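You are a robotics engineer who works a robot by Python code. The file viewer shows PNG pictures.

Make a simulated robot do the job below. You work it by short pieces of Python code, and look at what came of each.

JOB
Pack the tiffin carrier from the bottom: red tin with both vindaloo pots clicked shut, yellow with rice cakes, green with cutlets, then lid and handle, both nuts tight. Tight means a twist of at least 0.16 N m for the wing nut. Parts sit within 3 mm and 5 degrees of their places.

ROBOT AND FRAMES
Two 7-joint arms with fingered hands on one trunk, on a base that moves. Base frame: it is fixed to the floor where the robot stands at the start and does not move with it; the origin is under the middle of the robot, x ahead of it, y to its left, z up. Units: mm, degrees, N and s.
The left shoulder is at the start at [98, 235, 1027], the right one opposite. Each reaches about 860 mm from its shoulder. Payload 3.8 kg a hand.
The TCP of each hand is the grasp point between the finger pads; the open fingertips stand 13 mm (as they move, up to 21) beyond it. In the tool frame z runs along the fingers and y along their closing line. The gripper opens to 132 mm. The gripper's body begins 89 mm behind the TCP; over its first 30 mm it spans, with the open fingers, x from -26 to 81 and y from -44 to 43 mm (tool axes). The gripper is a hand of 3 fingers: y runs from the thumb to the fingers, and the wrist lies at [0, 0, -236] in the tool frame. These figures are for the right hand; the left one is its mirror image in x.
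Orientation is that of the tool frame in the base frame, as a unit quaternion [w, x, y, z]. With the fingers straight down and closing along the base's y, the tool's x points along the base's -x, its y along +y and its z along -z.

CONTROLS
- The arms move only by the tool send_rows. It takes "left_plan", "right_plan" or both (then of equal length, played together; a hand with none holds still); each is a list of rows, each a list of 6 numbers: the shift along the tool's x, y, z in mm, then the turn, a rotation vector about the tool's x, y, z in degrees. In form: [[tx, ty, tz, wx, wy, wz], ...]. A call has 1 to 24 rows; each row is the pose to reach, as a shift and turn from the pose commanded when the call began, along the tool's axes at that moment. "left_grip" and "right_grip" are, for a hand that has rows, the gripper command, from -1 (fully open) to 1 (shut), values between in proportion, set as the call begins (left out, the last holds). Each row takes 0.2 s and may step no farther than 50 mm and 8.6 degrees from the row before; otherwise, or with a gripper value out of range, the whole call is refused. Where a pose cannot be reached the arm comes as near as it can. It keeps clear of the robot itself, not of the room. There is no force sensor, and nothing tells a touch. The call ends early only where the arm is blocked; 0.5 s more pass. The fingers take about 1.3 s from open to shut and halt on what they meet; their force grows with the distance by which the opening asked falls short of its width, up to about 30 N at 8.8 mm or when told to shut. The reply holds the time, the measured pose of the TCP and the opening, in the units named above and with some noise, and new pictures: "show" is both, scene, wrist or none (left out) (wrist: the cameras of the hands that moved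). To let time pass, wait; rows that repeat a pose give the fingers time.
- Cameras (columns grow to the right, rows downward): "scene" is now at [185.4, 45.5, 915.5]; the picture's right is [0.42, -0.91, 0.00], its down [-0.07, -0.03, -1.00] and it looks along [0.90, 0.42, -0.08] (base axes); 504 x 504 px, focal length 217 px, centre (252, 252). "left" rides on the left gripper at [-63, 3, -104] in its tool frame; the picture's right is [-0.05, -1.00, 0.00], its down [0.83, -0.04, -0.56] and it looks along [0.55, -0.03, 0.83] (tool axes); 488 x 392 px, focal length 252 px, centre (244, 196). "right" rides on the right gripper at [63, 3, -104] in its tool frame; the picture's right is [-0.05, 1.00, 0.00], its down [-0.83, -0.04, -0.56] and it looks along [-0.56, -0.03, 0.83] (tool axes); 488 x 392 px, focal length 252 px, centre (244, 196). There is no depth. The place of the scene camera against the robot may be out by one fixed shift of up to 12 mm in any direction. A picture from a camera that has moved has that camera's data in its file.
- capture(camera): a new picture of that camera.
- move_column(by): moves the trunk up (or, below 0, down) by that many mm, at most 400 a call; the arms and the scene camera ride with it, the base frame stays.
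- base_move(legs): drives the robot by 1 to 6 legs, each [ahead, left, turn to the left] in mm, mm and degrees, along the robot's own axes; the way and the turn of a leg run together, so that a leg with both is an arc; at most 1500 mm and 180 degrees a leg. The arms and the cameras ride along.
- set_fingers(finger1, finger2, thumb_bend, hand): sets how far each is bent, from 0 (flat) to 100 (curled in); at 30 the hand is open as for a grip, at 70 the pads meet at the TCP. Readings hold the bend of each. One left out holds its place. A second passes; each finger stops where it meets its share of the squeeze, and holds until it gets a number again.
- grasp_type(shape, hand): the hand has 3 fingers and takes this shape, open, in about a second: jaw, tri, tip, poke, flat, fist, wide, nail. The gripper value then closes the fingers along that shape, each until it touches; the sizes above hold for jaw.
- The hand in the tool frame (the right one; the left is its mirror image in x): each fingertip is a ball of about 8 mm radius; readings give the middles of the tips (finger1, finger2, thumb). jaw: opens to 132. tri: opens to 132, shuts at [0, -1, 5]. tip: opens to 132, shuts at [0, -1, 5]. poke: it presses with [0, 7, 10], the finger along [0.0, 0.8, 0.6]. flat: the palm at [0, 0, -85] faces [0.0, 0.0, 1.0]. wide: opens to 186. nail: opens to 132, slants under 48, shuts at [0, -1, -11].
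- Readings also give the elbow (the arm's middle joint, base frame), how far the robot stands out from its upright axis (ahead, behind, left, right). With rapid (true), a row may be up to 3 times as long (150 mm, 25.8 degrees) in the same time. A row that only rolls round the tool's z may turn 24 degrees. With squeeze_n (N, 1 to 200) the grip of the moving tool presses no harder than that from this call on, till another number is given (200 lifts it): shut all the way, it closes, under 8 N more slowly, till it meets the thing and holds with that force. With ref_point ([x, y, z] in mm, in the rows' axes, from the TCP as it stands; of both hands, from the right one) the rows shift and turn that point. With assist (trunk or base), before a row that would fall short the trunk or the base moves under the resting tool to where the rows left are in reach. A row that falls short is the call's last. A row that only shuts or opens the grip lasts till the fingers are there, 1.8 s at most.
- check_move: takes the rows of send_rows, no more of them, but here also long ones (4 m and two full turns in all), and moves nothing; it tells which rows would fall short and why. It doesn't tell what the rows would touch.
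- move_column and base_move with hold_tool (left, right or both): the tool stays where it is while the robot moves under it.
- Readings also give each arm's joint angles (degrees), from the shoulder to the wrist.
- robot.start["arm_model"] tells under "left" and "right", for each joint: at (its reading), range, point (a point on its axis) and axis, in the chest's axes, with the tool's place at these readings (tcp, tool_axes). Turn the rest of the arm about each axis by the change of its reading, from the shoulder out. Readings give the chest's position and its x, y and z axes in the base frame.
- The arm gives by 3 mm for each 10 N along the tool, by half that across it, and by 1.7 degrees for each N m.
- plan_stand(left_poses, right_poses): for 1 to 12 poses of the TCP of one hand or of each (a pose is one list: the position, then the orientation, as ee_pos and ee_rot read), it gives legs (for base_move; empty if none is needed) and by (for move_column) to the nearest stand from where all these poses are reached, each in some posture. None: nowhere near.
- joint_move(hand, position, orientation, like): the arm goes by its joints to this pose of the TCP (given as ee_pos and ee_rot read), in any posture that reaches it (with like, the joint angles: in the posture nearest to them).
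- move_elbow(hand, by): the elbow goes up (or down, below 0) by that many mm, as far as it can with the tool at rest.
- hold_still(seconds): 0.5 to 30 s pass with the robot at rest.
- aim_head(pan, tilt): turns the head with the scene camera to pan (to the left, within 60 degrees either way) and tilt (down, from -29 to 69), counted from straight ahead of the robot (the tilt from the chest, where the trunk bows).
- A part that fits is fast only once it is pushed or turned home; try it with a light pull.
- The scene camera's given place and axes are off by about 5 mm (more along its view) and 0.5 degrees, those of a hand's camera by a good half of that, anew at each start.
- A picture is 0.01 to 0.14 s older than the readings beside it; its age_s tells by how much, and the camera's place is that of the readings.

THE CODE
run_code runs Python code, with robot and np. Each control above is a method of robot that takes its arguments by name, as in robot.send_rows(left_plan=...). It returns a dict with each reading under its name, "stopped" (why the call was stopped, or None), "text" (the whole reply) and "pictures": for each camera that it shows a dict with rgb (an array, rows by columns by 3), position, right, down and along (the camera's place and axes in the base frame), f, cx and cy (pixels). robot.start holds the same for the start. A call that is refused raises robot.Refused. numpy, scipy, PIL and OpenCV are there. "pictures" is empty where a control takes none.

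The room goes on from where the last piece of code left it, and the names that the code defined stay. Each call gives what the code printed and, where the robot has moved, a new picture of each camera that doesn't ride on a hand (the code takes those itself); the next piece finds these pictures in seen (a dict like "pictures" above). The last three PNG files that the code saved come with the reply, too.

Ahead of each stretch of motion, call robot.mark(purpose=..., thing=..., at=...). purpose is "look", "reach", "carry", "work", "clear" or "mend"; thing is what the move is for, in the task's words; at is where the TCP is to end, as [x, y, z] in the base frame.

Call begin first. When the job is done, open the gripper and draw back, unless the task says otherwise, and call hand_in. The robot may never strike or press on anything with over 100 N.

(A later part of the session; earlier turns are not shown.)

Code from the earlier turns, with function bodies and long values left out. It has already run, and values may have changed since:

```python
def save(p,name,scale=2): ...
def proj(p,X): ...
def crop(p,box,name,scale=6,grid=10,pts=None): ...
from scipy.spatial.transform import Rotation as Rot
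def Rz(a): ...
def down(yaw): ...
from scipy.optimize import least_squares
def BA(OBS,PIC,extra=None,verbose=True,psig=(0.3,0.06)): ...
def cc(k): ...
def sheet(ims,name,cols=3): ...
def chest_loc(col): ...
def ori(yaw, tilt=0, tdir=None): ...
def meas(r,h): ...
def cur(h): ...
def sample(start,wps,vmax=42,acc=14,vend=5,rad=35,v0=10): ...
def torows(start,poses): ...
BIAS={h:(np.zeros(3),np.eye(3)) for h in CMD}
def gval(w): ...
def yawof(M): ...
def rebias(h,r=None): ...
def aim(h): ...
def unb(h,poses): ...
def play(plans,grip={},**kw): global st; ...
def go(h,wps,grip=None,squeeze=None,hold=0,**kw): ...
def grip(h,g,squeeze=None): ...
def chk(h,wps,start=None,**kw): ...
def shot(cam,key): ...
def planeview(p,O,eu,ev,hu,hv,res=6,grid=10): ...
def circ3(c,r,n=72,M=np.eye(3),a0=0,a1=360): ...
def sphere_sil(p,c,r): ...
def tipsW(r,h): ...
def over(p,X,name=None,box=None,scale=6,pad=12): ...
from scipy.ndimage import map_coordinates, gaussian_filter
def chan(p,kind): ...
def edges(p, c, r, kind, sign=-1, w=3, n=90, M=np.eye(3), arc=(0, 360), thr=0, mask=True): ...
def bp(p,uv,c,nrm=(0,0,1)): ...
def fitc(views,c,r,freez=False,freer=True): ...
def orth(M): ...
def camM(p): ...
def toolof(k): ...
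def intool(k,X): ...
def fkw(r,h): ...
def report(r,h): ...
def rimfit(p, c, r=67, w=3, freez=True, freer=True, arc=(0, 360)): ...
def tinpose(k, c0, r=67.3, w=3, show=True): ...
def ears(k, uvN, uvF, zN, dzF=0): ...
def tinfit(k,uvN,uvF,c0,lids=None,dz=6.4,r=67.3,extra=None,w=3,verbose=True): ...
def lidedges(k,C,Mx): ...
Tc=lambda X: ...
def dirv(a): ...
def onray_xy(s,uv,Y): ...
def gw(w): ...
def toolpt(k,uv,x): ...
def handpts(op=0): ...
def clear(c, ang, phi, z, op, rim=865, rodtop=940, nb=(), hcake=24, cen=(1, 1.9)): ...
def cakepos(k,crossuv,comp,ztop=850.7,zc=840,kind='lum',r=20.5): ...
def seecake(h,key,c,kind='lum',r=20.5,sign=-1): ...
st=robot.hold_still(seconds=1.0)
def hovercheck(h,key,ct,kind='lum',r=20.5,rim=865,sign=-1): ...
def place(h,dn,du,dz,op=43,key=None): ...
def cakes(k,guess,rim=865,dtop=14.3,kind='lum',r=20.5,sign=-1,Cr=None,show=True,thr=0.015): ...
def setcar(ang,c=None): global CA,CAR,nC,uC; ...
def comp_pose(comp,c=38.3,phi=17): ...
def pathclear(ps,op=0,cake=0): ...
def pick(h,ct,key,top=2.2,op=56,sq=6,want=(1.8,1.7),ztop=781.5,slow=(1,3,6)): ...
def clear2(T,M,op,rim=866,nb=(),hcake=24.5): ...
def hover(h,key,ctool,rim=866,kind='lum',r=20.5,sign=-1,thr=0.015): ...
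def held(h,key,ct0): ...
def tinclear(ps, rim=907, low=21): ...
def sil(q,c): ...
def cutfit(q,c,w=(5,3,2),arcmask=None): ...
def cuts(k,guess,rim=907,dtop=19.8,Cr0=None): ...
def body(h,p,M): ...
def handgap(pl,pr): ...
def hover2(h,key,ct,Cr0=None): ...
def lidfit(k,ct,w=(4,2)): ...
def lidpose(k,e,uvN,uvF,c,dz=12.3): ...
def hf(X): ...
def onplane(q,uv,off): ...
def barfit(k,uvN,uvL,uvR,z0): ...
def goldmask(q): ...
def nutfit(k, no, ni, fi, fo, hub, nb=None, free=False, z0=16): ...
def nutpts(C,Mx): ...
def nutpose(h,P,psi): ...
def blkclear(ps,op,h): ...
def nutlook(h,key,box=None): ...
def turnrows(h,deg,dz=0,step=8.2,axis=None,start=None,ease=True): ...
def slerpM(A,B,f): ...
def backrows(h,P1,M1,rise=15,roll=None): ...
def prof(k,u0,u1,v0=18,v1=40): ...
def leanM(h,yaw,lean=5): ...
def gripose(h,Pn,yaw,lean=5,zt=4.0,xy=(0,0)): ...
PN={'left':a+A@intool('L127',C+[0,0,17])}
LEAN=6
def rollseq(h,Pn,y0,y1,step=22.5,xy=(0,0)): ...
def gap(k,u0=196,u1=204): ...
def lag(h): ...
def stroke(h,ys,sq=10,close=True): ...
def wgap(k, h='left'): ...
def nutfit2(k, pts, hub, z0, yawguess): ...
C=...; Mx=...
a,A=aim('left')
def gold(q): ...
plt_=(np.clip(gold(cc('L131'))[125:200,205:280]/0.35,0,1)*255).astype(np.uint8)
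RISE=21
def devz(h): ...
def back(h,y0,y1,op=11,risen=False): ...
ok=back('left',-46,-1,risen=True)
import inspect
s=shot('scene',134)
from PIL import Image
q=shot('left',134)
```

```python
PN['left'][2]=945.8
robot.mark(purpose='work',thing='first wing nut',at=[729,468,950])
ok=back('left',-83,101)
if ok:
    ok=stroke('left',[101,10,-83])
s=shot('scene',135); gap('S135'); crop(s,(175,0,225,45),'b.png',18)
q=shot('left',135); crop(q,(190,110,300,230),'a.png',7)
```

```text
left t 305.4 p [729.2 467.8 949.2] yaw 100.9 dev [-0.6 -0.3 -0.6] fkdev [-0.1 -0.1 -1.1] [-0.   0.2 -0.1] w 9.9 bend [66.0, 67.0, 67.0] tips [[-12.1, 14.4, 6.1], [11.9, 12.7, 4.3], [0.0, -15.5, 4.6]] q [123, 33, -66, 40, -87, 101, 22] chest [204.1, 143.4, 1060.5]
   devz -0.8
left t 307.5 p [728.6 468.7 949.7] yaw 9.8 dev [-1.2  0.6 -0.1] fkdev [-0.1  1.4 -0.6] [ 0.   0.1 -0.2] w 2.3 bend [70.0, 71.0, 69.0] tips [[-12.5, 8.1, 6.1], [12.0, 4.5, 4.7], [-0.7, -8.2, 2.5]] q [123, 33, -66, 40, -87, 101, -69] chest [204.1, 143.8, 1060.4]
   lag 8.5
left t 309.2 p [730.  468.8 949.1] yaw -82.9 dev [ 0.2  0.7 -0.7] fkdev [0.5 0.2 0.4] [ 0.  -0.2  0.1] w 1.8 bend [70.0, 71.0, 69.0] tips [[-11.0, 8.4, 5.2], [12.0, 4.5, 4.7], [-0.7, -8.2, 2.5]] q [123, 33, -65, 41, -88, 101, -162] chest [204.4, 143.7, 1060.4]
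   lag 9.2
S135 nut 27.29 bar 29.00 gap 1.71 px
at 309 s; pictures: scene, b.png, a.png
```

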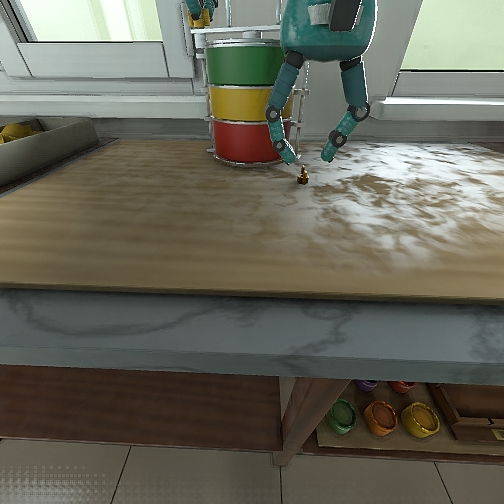

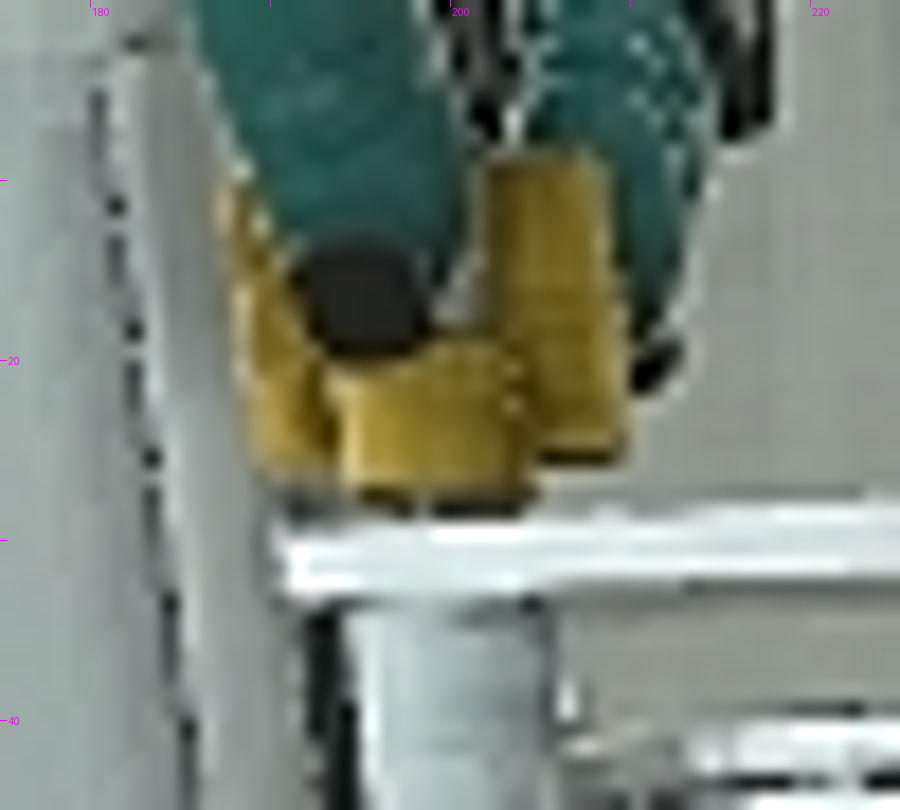

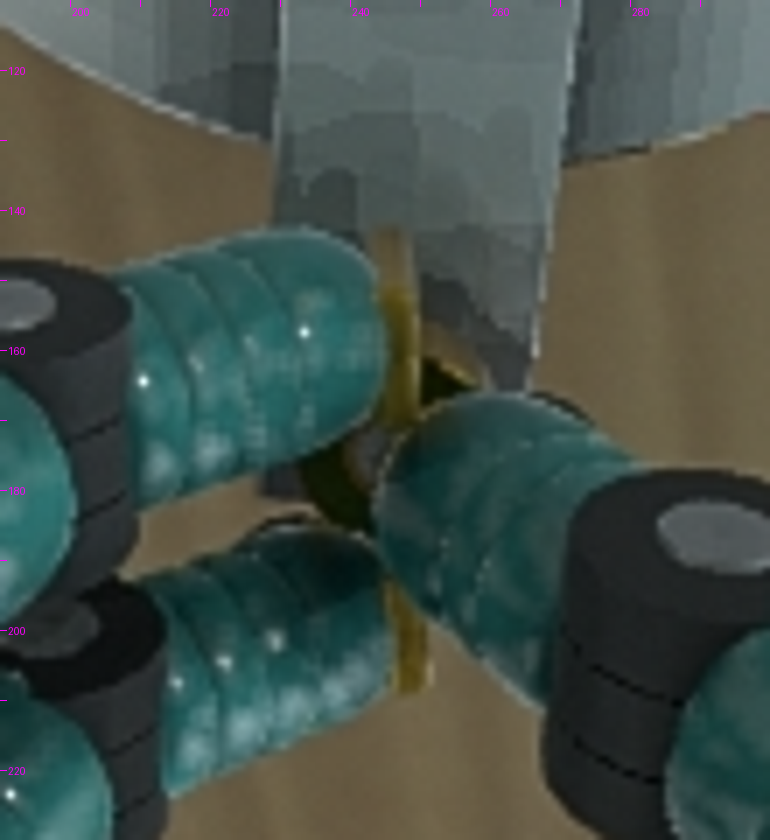

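```python
PN['left'][2]=945.4
robot.mark(purpose='work',thing='first wing nut',at=[729,468,949])
ok=back('left',-83,101)
if ok:
    ok=stroke('left',[101,35,-25,-83])
s=shot('scene',136); gap('S136'); crop(s,(175,0,225,45),'b.png',18)
q=shot('left',136); crop(q,(190,110,300,230),'a.png',7)
```

```text
left t 312.9 p [730.4 466.6 949.7] yaw 100.9 dev [ 0.6 -1.5  0.3] fkdev [ 0.6 -1.  -0.5] [-0.1 -0.2 -0.1] w 11.5 bend [66.0, 67.0, 66.0] tips [[-12.2, 14.5, 5.1], [11.9, 13.2, 4.6], [0.3, -14.0, 3.9]] q [124, 33, -68, 41, -85, 100, 22] chest [204.1, 143.5, 1060.5]
   devz -0.1
left t 314.6 p [730.1 468.3 949.7] yaw 35.0 dev [0.3 0.2 0.3] fkdev [-0.3  0.7  0.1] [-0.1  0.3 -0.2] w 2.9 bend [69.0, 71.0, 69.0] tips [[-11.3, 9.4, 5.1], [11.9, 6.0, 4.3], [0.3, -8.4, 3.3]] q [124, 33, -67, 40, -86, 101, -44] chest [203.8, 143.4, 1060.5]
   lag 8.1
left t 315.9 p [729.9 468.7 948.9] yaw -25.2 dev [ 0.1  0.6 -0.5] fkdev [ 0.2  1.1 -0.8] [ 0.3  0.1 -0.1] w 2.9 bend [70.0, 71.0, 69.0] tips [[-12.0, 8.0, 5.0], [11.9, 6.0, 4.3], [0.3, -8.4, 3.3]] q [124, 33, -67, 40, -86, 101, -104] chest [204.0, 143.8, 1060.5]
   lag 4.8
left t 317.1 p [730.1 468.3 949.2] yaw -83.2 dev [ 0.3  0.2 -0.2] fkdev [0.4 0.6 0.1] [ 0.1 -0.1 -0.2] w 2.9 bend [70.0, 71.0, 69.0] tips [[-12.0, 8.0, 5.0], [11.9, 6.0, 4.3], [0.3, -8.4, 3.3]] q [123, 33, -66, 40, -87, 101, -162] chest [203.8, 143.5, 1060.5]
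   lag 4.8
S136 nut 28.17 bar 29.41 gap 1.25 px
at 317 s; pictures: scene, b.png, a.png
```

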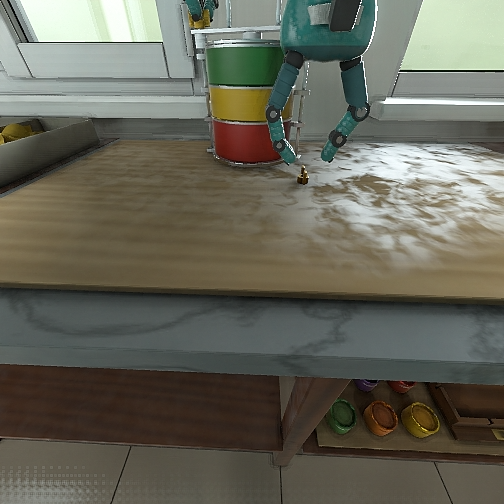

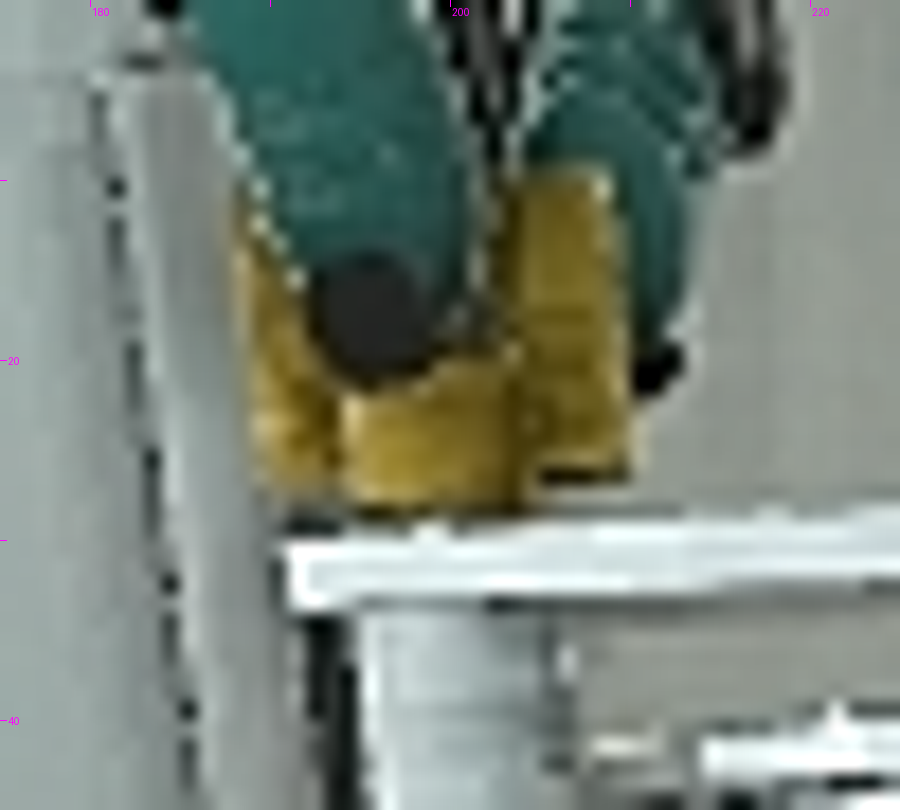

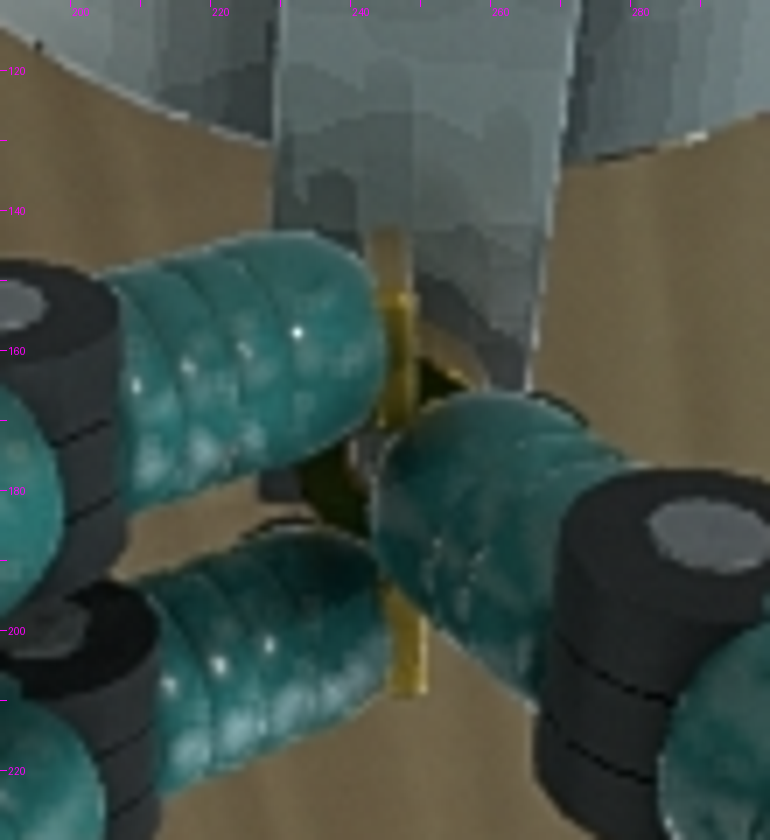

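```python
PN['left'][2]=944.9
robot.mark(purpose='work',thing='first wing nut',at=[729,468,949])
ok=back('left',-83,100)
if ok:
    ok=stroke('left',[100,50,5,-40,-83])
s=shot('scene',137); gap('S137'); crop(s,(175,0,225,45),'b.png',18)
q=shot('left',137); crop(q,(190,110,300,230),'a.png',7)
```

```text
left t 320.8 p [729.6 468.1 950.2] yaw 99.9 dev [-0.2 -0.   1.3] fkdev [-0.1  0.2 -0.1] [ 0.2  0.  -0.1] w 10.6 bend [67.0, 67.0, 67.0] tips [[-12.1, 13.2, 5.5], [12.8, 12.3, 5.1], [-0.5, -14.1, 4.2]] q [124, 33, -66, 40, -87, 101, 21] chest [204.2, 143.5, 1060.0]
   devz 0.6
left t 322.5 p [729.5 468.2 950.4] yaw 50.4 dev [-0.3  0.1  1.5] fkdev [-0.2  0.6  0.7] [-0.3 -0.1  0.3] w 0.8 bend [69.0, 71.0, 70.0] tips [[-12.0, 9.1, 4.9], [12.0, 5.5, 4.2], [-0.1, -7.5, 3.5]] q [123, 33, -66, 41, -87, 101, -28] chest [204.0, 143.6, 1060.0]
   lag 8.5
left t 323.5 p [729.7 468.4 949.8] yaw 5.1 dev [-0.1  0.3  0.9] fkdev [0.4 0.9 0.2] [0.  0.3 0. ] w 2.0 bend [70.0, 71.0, 70.0] tips [[-12.0, 9.1, 4.9], [12.0, 5.5, 4.2], [-0.1, -7.5, 3.5]] q [123, 33, -66, 40, -87, 101, -74] chest [204.1, 143.7, 1060.0]
   lag 8.5
left t 324.7 p [729.9 468.5 950. ] yaw -40.3 dev [0.1 0.4 1.1] fkdev [ 0.   0.3 -0. ] [ 0.3  0.1 -0.2] w 1.6 bend [70.0, 71.0, 70.0] tips [[-12.5, 7.4, 4.4], [12.0, 5.5, 4.2], [-0.1, -7.5, 3.5]] q [123, 32, -66, 40, -88, 102, -119] chest [204.0, 143.7, 1060.0]
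   lag 4.5
left t 325.6 p [729.3 468.4 948.2] yaw -83.2 dev [-0.5  0.3 -0.7] fkdev [0.7 1.3 0.2] [ 0.1  0.3 -0.2] w 1.6 bend [70.0, 71.0, 70.0] tips [[-12.5, 7.4, 4.4], [12.0, 5.5, 4.2], [-0.1, -7.5, 3.5]] q [124, 32, -66, 39, -88, 102, -163] chest [204.0, 143.3, 1060.0]
   lag 4.5
S137 nut 28.03 bar 29.09 gap 1.05 px
at 326 s; pictures: scene, b.png, a.png
```

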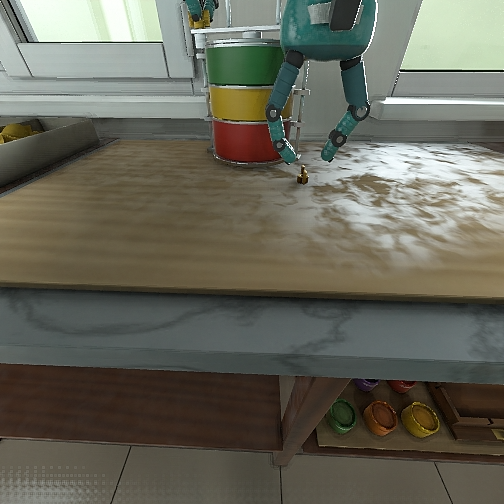

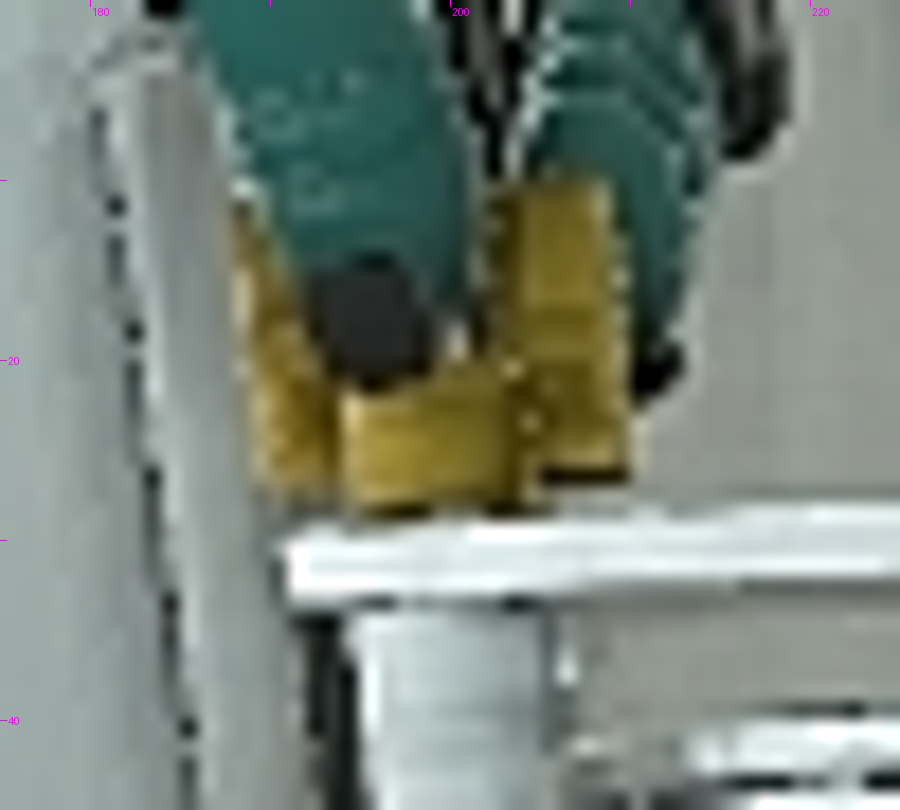

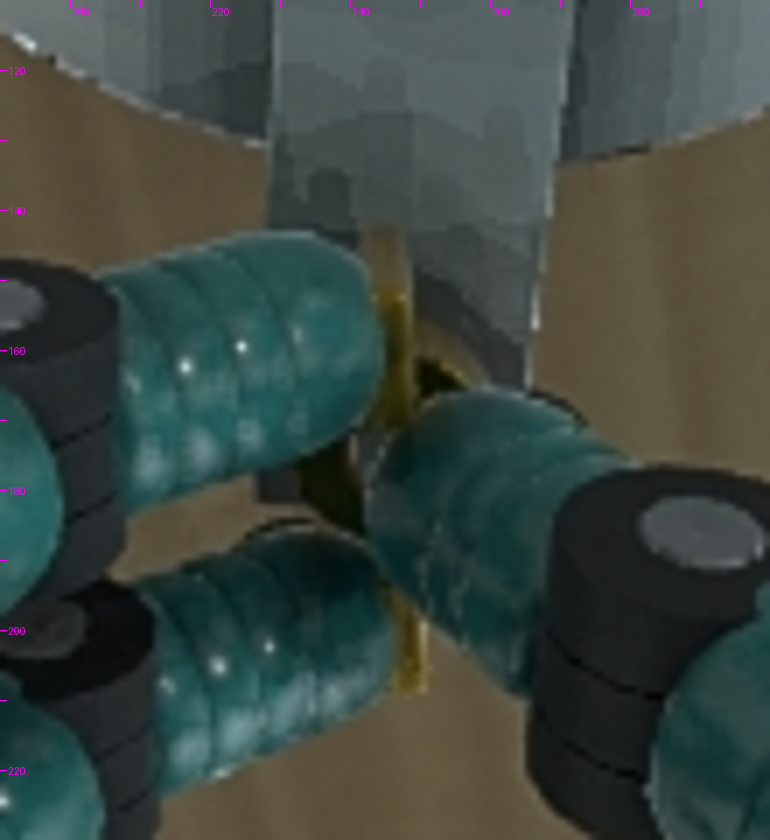

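```python
PN['left'][2]=944.5
robot.mark(purpose='work',thing='first wing nut',at=[729,468,948])
ok=back('left',-83,100)
if ok:
    ok=stroke('left',[100,55,10,-35,-83])
s=shot('scene',138); gap('S138'); crop(s,(175,0,225,45),'b.png',18)
q=shot('left',138); crop(q,(190,110,300,230),'a.png',7)
```

```text
left t 329.4 p [729.4 466.1 949.1] yaw 99.9 dev [-0.4 -2.   0.6] fkdev [ 0.6 -1.3 -0.3] [-0.2 -0.1 -0.1] w 10.6 bend [67.0, 67.0, 67.0] tips [[-12.9, 13.1, 4.6], [11.5, 12.7, 5.0], [-0.3, -13.9, 4.2]] q [124, 33, -68, 41, -85, 100, 21] chest [204.2, 143.5, 1060.0]
   devz 0.1
left t 330.9 p [729.6 466.6 949. ] yaw 55.0 dev [-0.2 -1.5  0.5] fkdev [-0.6 -0.1 -0.6] [-0.1 -0.1 -0.1] w 3.8 bend [69.0, 71.0, 68.0] tips [[-12.0, 8.7, 4.6], [12.1, 6.0, 4.4], [-0.1, -9.1, 1.2]] q [124, 33, -67, 41, -86, 101, -24] chest [204.0, 143.7, 1060.0]
   lag 6.4
left t 332.0 p [729.9 469.3 947.9] yaw 9.9 dev [ 0.1  1.2 -0.6] fkdev [-0.2  1.2 -0.9] [-0.1  0.1 -0.1] w 2.1 bend [70.0, 71.0, 69.0] tips [[-12.4, 7.8, 5.8], [11.8, 4.7, 3.2], [0.1, -8.8, 2.9]] q [124, 33, -67, 41, -86, 101, -69] chest [204.2, 143.8, 1060.0]
   lag 7.4
left t 333.0 p [731.3 468.  948.6] yaw -35.1 dev [ 1.5 -0.1  0.1] fkdev [0.4 0.9 0.5] [0.1 0.2 0. ] w 1.3 bend [69.0, 71.0, 69.0] tips [[-11.5, 10.0, 5.9], [11.8, 4.7, 3.2], [-0.5, -8.9, 3.8]] q [124, 33, -67, 40, -86, 101, -114] chest [204.3, 143.6, 1060.0]
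   lag 12.5
left t 334.1 p [731.2 468.5 949.1] yaw -82.1 dev [1.4 0.4 0.6] fkdev [-0.1  0.8  0.2] [ 0.2 -0.1  0.9] w 1.4 bend [64.0, 73.0, 68.0] tips [[-11.2, 15.7, 7.9], [11.5, 1.5, 4.0], [-0.5, -10.6, 3.7]] q [123, 33, -66, 41, -87, 101, -161] chest [204.2, 143.9, 1060.0]
   lag 30.6
RESISTANCE
S138 nut 27.75 bar 28.65 gap 0.90 px
at 334 s; pictures: scene, b.png, a.png
```

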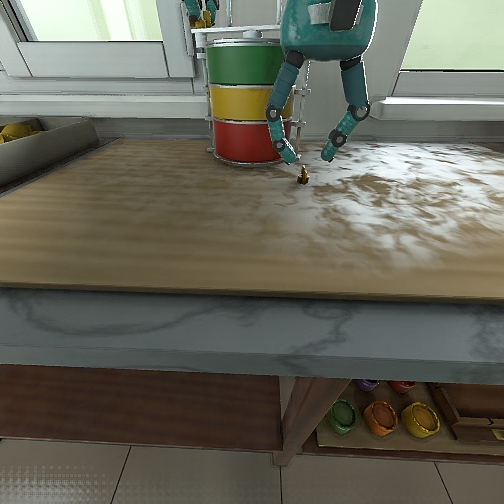

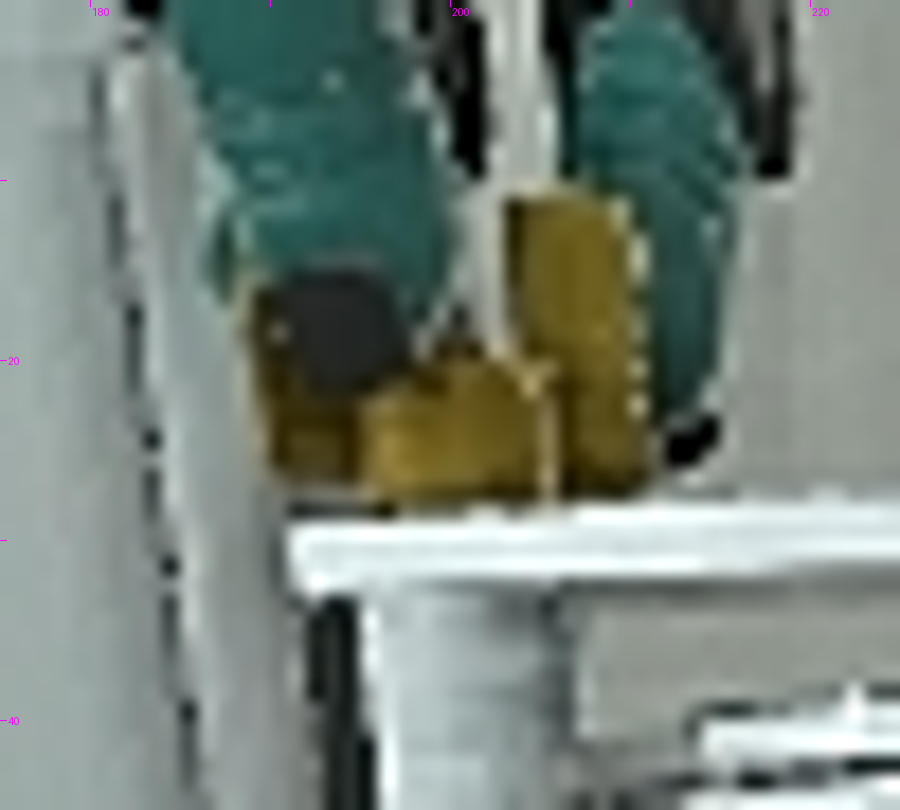

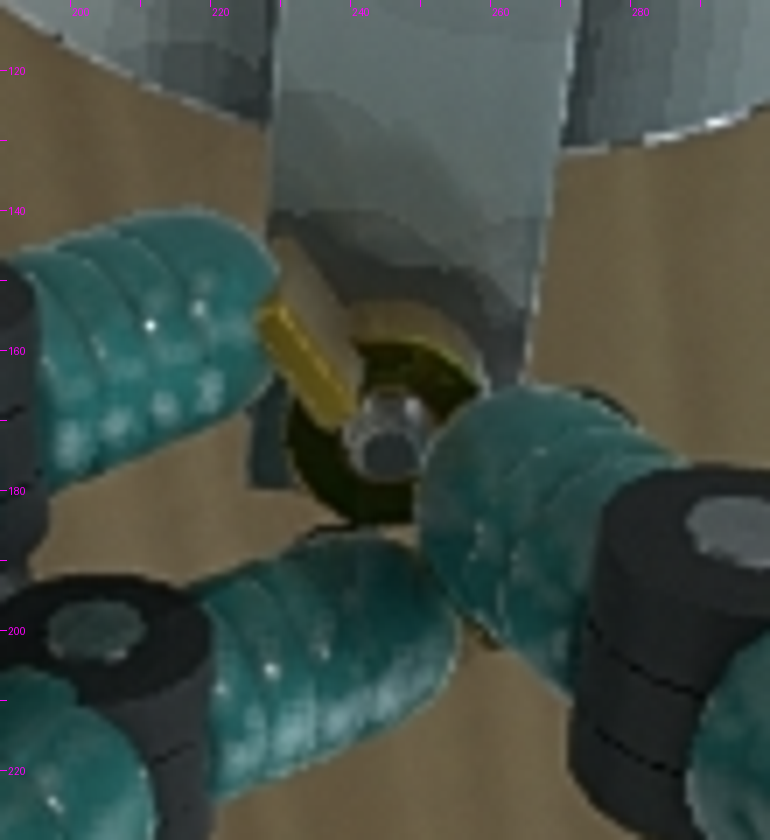

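```python
def avgread(h,n=12):
    E=[];P=[];Q=[];T=[]
    for i in range(n):
        r=robot.capture(camera=h); p,M=meas(r,h); a,A=aim(h)
        E.append(np.degrees(Rot.from_matrix(A.T@M).as_rotvec())); P.append(p-a); Q.append(r[h+'_joint angles']); T.append(r[h+'_fingertips'])
    print(h,'clock',r['clock'],'rot err (tool axes)',np.mean(E,0).round(2),'sd',np.std(E,0).round(2),'pos',np.mean(P,0).round(2),'q',np.mean(Q,0).round(2),'tips',np.mean(T,0).round(1).tolist(),'w',r[h+'_width'])
    return np.mean(E,0),np.mean(P,0),np.mean(Q,0)
try:
    E138=avgread('left')
except Exception as e:
    print('ERR',e); print(robot.capture(camera='left')['text'])
print(st['text'])
```

```text
ERR 'left_ee_pos'
taken
clock: 334.1
left_ee_pos: [731.2, 468.5, 949.1]
left_ee_rot: [0.038, 0.656, 0.753, -0.033]
left_width: 1.4
left_shape: wide
left_bend: [64.0, 73.0, 68.0]
left_fingertips: [[-11.2, 15.7, 7.9], [11.5, 1.5, 4.0], [-0.5, -10.6, 3.7]]
left_joint angles: [123.3, 33.3, -66.1, 41.2, -86.8, 100.9, -160.7]
left_elbow: [434.5, 516.9, 1123.2]
right_ee_pos: [654.1, 265.3, 800.4]
right_ee_rot: [-0.004, -0.2, 0.98, -0.003]
right_width: 33.0
right_shape: wide
right_bend: [60.0, 60.0, 60.0]
right_fingertips: [[12.0, 25.2, 5.4], [-11.4, 24.9, 4.6], [0.3, -25.9, 3.2]]
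right_joint angles: [111.5, 51.5, -80.2, 100.4, 91.3, -83.2, -14.6]
right_elbow: [671.0, -29.2, 1076.3]
left joints allow a turn about the tool's z of: [10.0, -330.0]
trunk travel left (down, up): [-364.0, 117.0]
robot x, y, heading: [163.7, 126.6, 25.1]
stands out: [717.0, 280.0, 314.0, 417.0]
chest position: [204.2, 143.9, 1060.0]
chest axes: [[0.7995, 0.3725, -0.4712], [-0.4225, 0.9064, -0.0003], [0.4269, 0.1993, 0.8821]]
head pan, tilt: [0.0, 39.9]
at 334 s; pictures: none, as the robot has not moved
```

```python
q=shot('right',139); Image.fromarray(np.asarray(q['rgb'])).resize((976,784),Image.LANCZOS).save('c.png')
print(proj(q,np.array([653,266,760.])), aim('right'), [ (k,globals()[k]) for k in ['ZB','ZT','BZ'] if k in globals()])
crop(q,(205,160,285,260),'a.png',10)
```

```text
[242.80829252 149.67696822] (array([653.5, 266.5, 802. ]), array([[-0.92050485, -0.39073113,  0.        ],
       [-0.39073113,  0.92050485,  0.        ],
       [ 0.        ,  0.        , -1.        ]])) []
at 334 s; pictures: c.png, a.png
```

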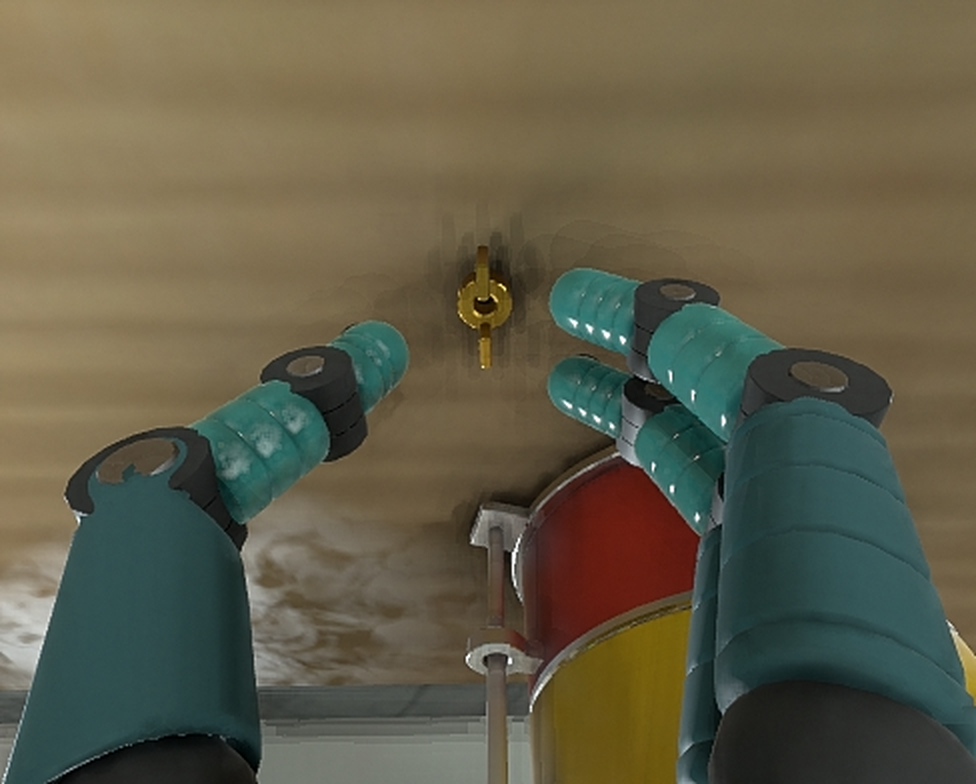

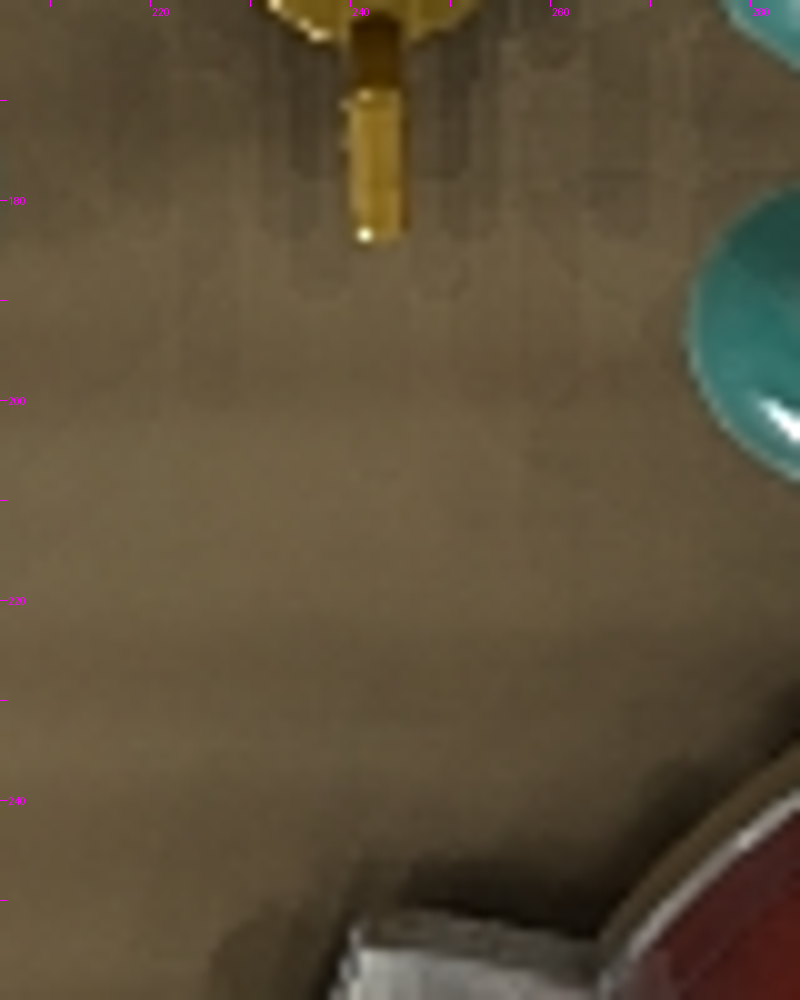

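```python
crop(q,(212,116,272,190),'a.png',14)
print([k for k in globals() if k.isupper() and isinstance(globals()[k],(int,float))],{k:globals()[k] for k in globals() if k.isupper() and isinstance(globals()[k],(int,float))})
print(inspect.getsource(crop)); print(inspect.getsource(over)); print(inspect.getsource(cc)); print(BIAS)
```

```text
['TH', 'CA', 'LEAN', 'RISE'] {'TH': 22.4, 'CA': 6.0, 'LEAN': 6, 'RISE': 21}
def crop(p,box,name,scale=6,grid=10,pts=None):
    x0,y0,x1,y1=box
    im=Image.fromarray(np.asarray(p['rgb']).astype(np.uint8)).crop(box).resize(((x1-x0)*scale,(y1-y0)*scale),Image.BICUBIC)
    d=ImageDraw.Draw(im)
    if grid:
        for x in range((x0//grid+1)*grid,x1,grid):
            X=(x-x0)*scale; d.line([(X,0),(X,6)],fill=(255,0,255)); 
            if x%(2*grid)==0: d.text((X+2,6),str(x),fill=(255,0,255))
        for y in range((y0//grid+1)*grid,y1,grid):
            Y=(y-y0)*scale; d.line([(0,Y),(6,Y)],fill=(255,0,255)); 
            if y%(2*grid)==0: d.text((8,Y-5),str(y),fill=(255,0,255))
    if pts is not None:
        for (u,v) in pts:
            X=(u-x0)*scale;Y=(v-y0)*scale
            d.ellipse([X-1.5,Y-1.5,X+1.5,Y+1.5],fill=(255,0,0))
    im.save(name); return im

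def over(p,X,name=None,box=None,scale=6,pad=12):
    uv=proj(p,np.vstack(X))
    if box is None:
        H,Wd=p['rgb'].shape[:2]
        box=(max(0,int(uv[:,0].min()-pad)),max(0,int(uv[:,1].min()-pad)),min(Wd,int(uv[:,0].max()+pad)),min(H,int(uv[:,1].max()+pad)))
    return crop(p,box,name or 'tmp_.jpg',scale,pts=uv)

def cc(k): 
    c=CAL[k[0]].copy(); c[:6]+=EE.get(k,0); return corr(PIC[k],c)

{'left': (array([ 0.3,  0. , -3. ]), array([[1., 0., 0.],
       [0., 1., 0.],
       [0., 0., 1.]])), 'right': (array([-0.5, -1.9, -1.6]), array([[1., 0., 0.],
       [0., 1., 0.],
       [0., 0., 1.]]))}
at 334 s; pictures: a.png
```

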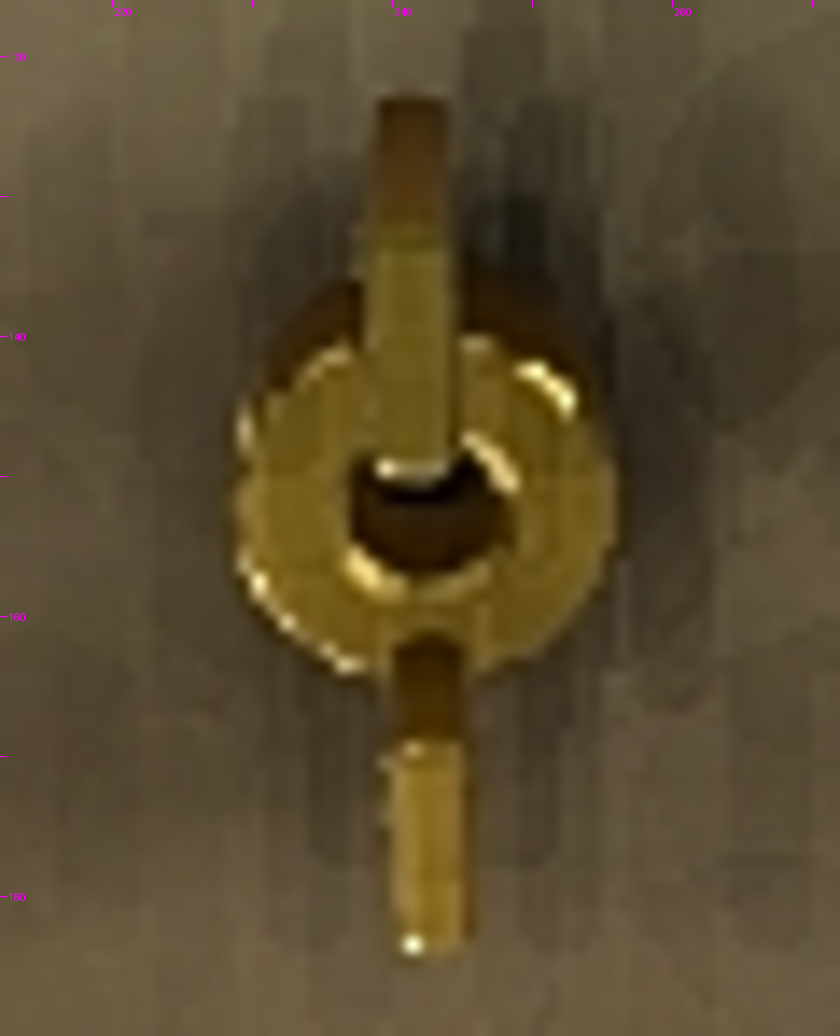

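```python
hub=[(228.8,152.4),(256.1,152.1),(235.9,163.5),(249.1,162.8),(234.9,141.1),(250.6,141.7),(230.2,158.1),(254.5,157.4)]
C2,M2=nutfit('R139',(241.2,133.5),(241.5,150.1),(242.6,168.9),(243.0,184.1),hub,nb=(241.4,123.1),z0=42)
tp,tM=toolof('R139'); print(tp,yawof(tM), np.degrees(np.arctan2(M2[1,0],M2[0,0])))
over(q,nutpts(C2,M2),'a.png',box=(212,116,272,190),scale=12)
# scene check
s=cc('S138'); over(s,nutpts(C2,M2),'b.png',box=(288,155,318,195),scale=20)
# where do the fingertips appear vs. their readings (camera-in-tool check)
tips=np.array(st['right_fingertips']); over(q,[circ3(tp+tM@t,8,30,camM(q)) for t in tips],'c.png',box=(160,120,340,230),scale=5)
```

```text
R139 base tool [ 1.9   0.78 41.91] world [651.3 265.2 760.4] tilt(tool x,y) deg [ 0.4 -0.3] dir rel -1.2 res 1.38
[653.57022374 265.56972205 802.25924331] 23.09707620181868 -158.13805500886977
at 334 s; pictures: a.png, b.png, c.png
```

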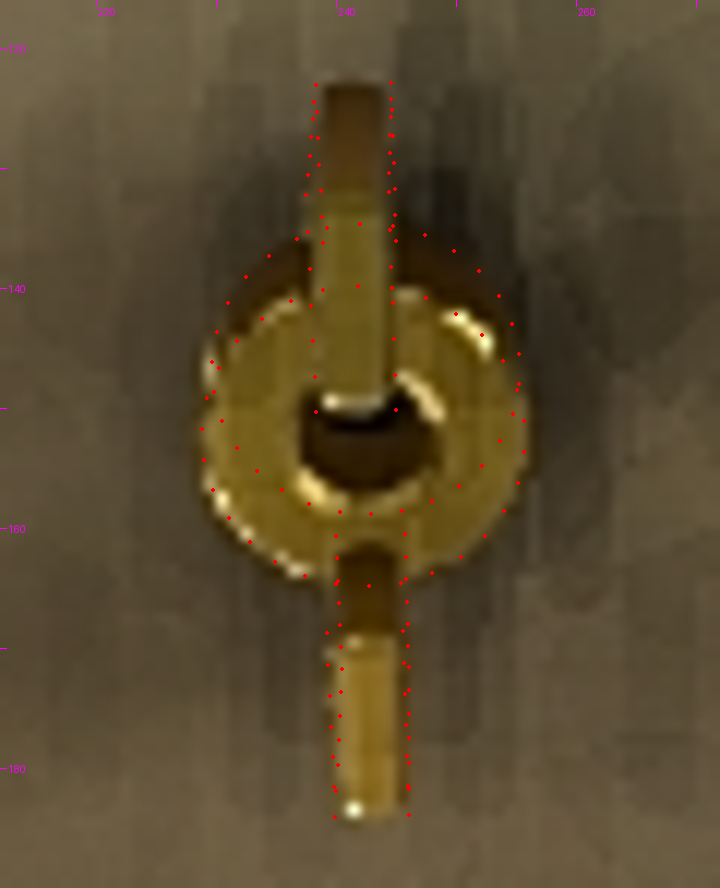

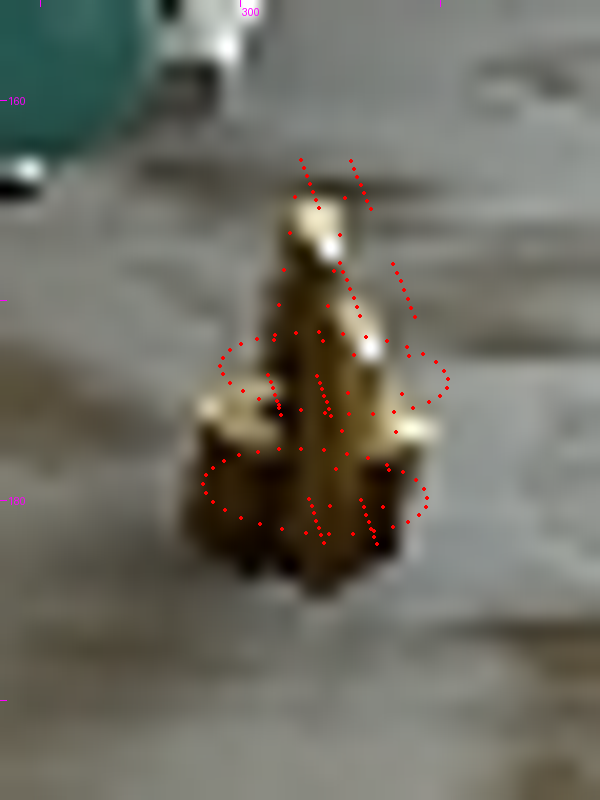

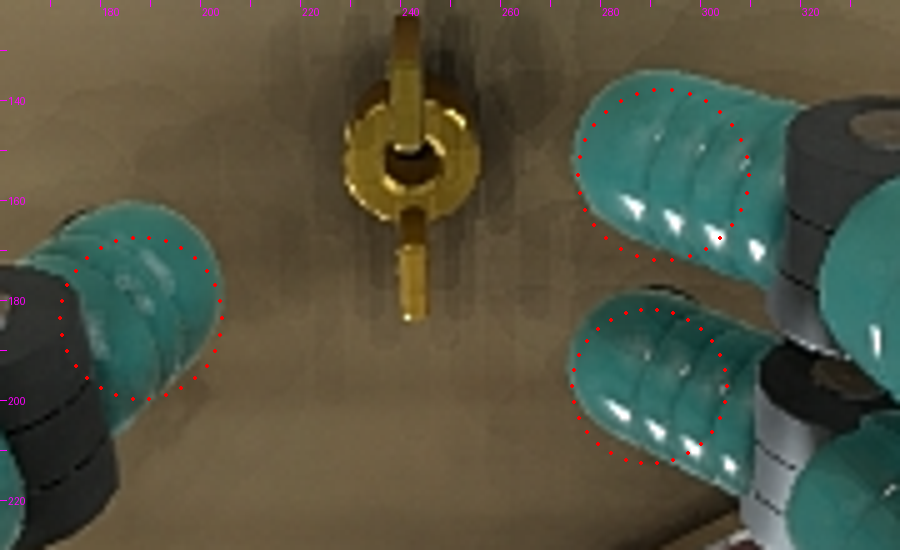

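```python
robot.mark(purpose='reach',thing='second wing nut',at=[652,266,780])
go('right',[((651.8,266.6,792),down(22)),((651.8,266.6,780.5),None)],grip=gw(16),vmax=10,v0=5,vend=2,acc=4,rad=4)
report(st,'left')
q=shot('right',140); crop(q,(205,120,285,220),'a.png',11); s=shot('scene',140); crop(s,(280,150,330,200),'b.png',16)
```

```text
right t 335.4 p [652.2 267.  779.9] yaw 22.3 dev [ 0.4  0.4 -0.6] fkdev [ 0.6  0.2 -0.2] [-0.5  0.3  0.3] w 16.3 bend [66.0, 66.0, 65.0] tips [[11.8, 14.2, 5.0], [-11.7, 14.9, 4.5], [0.5, -16.3, 3.7]] q [110, 50, -81, 100, 89, -82, -14] chest [204.2, 143.8, 1060.0]
left t 335.4 p [730.2 469.3 948.9] yaw -82.1 dev [0.4 1.2 0.4] fkdev [0.1 1.5 0.2] [ 0.2 -0.   0.9] w 1.5 bend [65.0, 73.0, 68.0] tips [[-11.9, 15.9, 8.5], [11.5, 1.5, 4.0], [-0.5, -10.6, 3.7]] q [123, 33, -66, 41, -87, 101, -161] chest [204.2, 143.8, 1060.0]
at 335 s; pictures: scene, a.png, b.png
```

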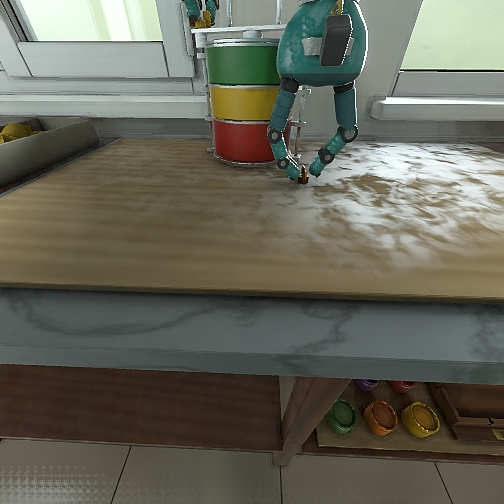

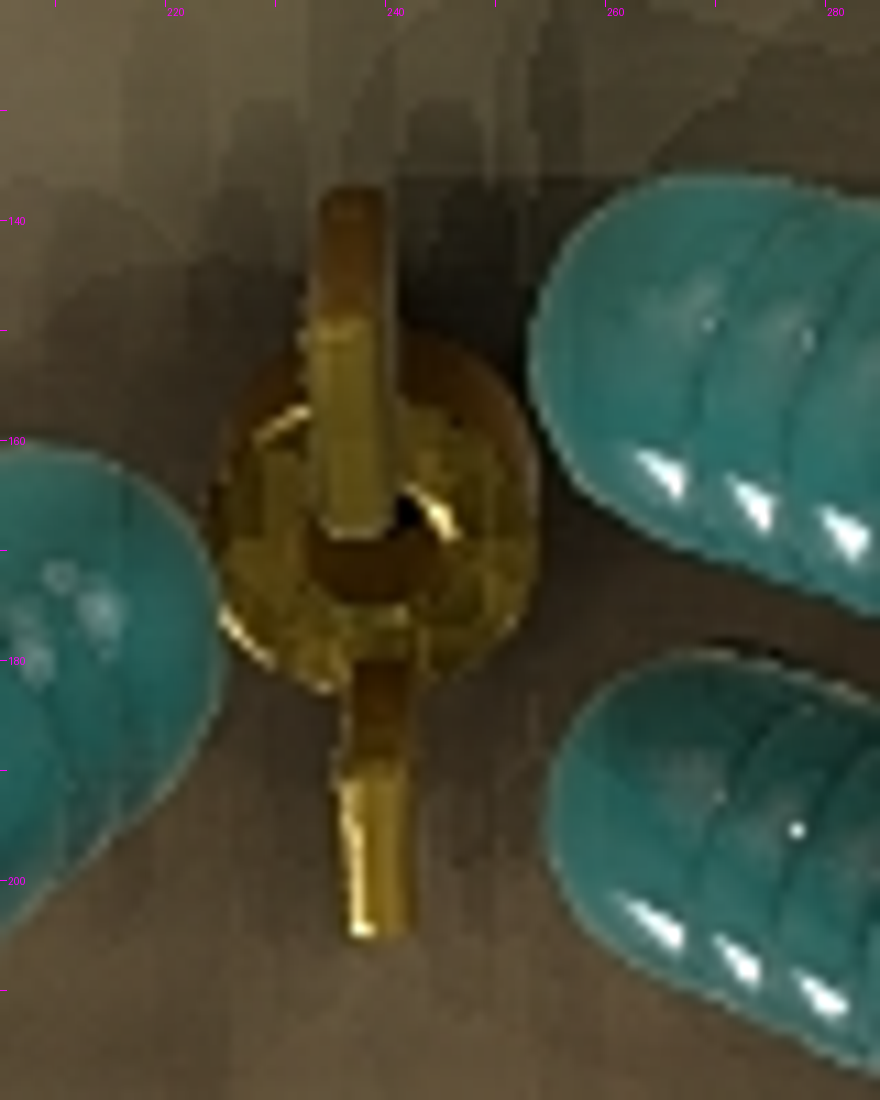

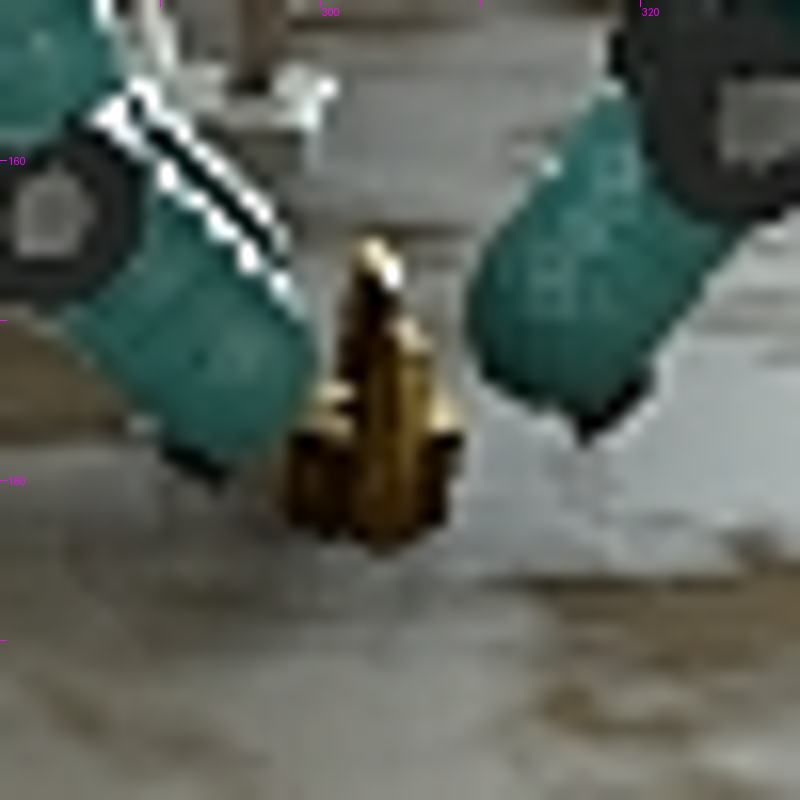

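```python
hub=[(254.2,170.5),(234.1,182.7),(245.9,181.4),(251.4,177.3),(226.4,177.7),(230.9,157.7),(246.8,158.2)]
C2,M2=nutfit('R140',(236.7,148.9),(237.5,168.9),(239.2,189.3),(239.5,205.3),hub,nb=(237.0,136.9),z0=21)
over(q,nutpts(C2,M2),'a.png',box=(205,120,285,220),scale=9)
# compare with the left hand's picture before a stroke (same grip) for thumb/notch relation
print(toolof('R140')[0])
```

```text
R140 base tool [ 1.65 -0.94 20.79] world [652.6 265.7 760.6] tilt(tool x,y) deg [ 0.5 -0.3] dir rel -0.8 res 0.44
[653.88498248 267.39997761 781.35198835]
at 335 s; pictures: a.png
```

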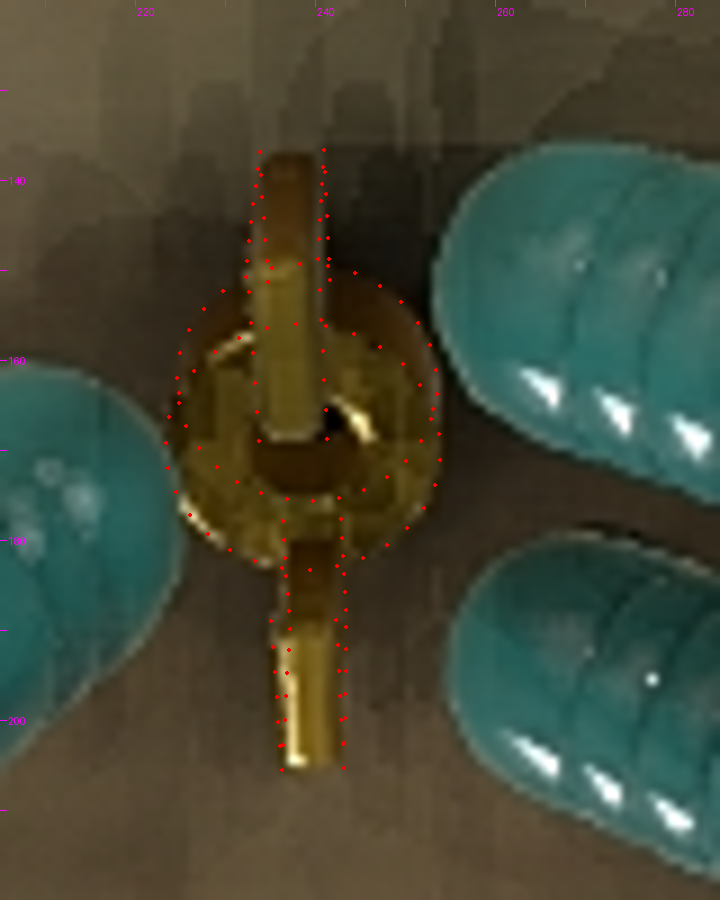

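```python
grip('right',1,6)
q=shot('right',141); crop(q,(205,120,285,220),'c.png',8)
robot.mark(purpose='carry',thing='second wing nut',at=[652,266,808])
a,A=aim('right')
play({'right':[(a+[0,0,z],A) for z in (3,10,19,26)]})
q=shot('right',142); crop(q,(205,120,285,220),'a.png',11); s=shot('scene',142); crop(s,(280,130,330,190),'b.png',16)
```

```text
right t 336.8 p [652.3 267.  779.9] yaw 22.1 dev [ 0.5  0.4 -0.6] fkdev [ 0.   0.  -0.3] [-0.4  0.3  0.1] w 0.2 bend [70.0, 70.0, 70.0] tips [[12.7, 8.1, 4.6], [-12.0, 8.1, 4.5], [0.2, -7.1, 4.1]] q [110, 50, -81, 100, 89, -82, -14] chest [204.3, 143.7, 1060.0]
right t 338.0 p [652.2 267.7 808.5] yaw 21.8 dev [0.4 1.1 2. ] fkdev [-0.2  0.8  1.4] [-0.4  0.2 -0.2] w 0.2 bend [70.0, 70.0, 70.0] tips [[12.7, 8.1, 4.6], [-12.0, 8.1, 4.5], [0.2, -7.1, 4.1]] q [112, 51, -79, 100, 92, -84, -13] chest [204.3, 143.7, 1060.0]
at 338 s; pictures: scene, c.png, a.png, b.png
```

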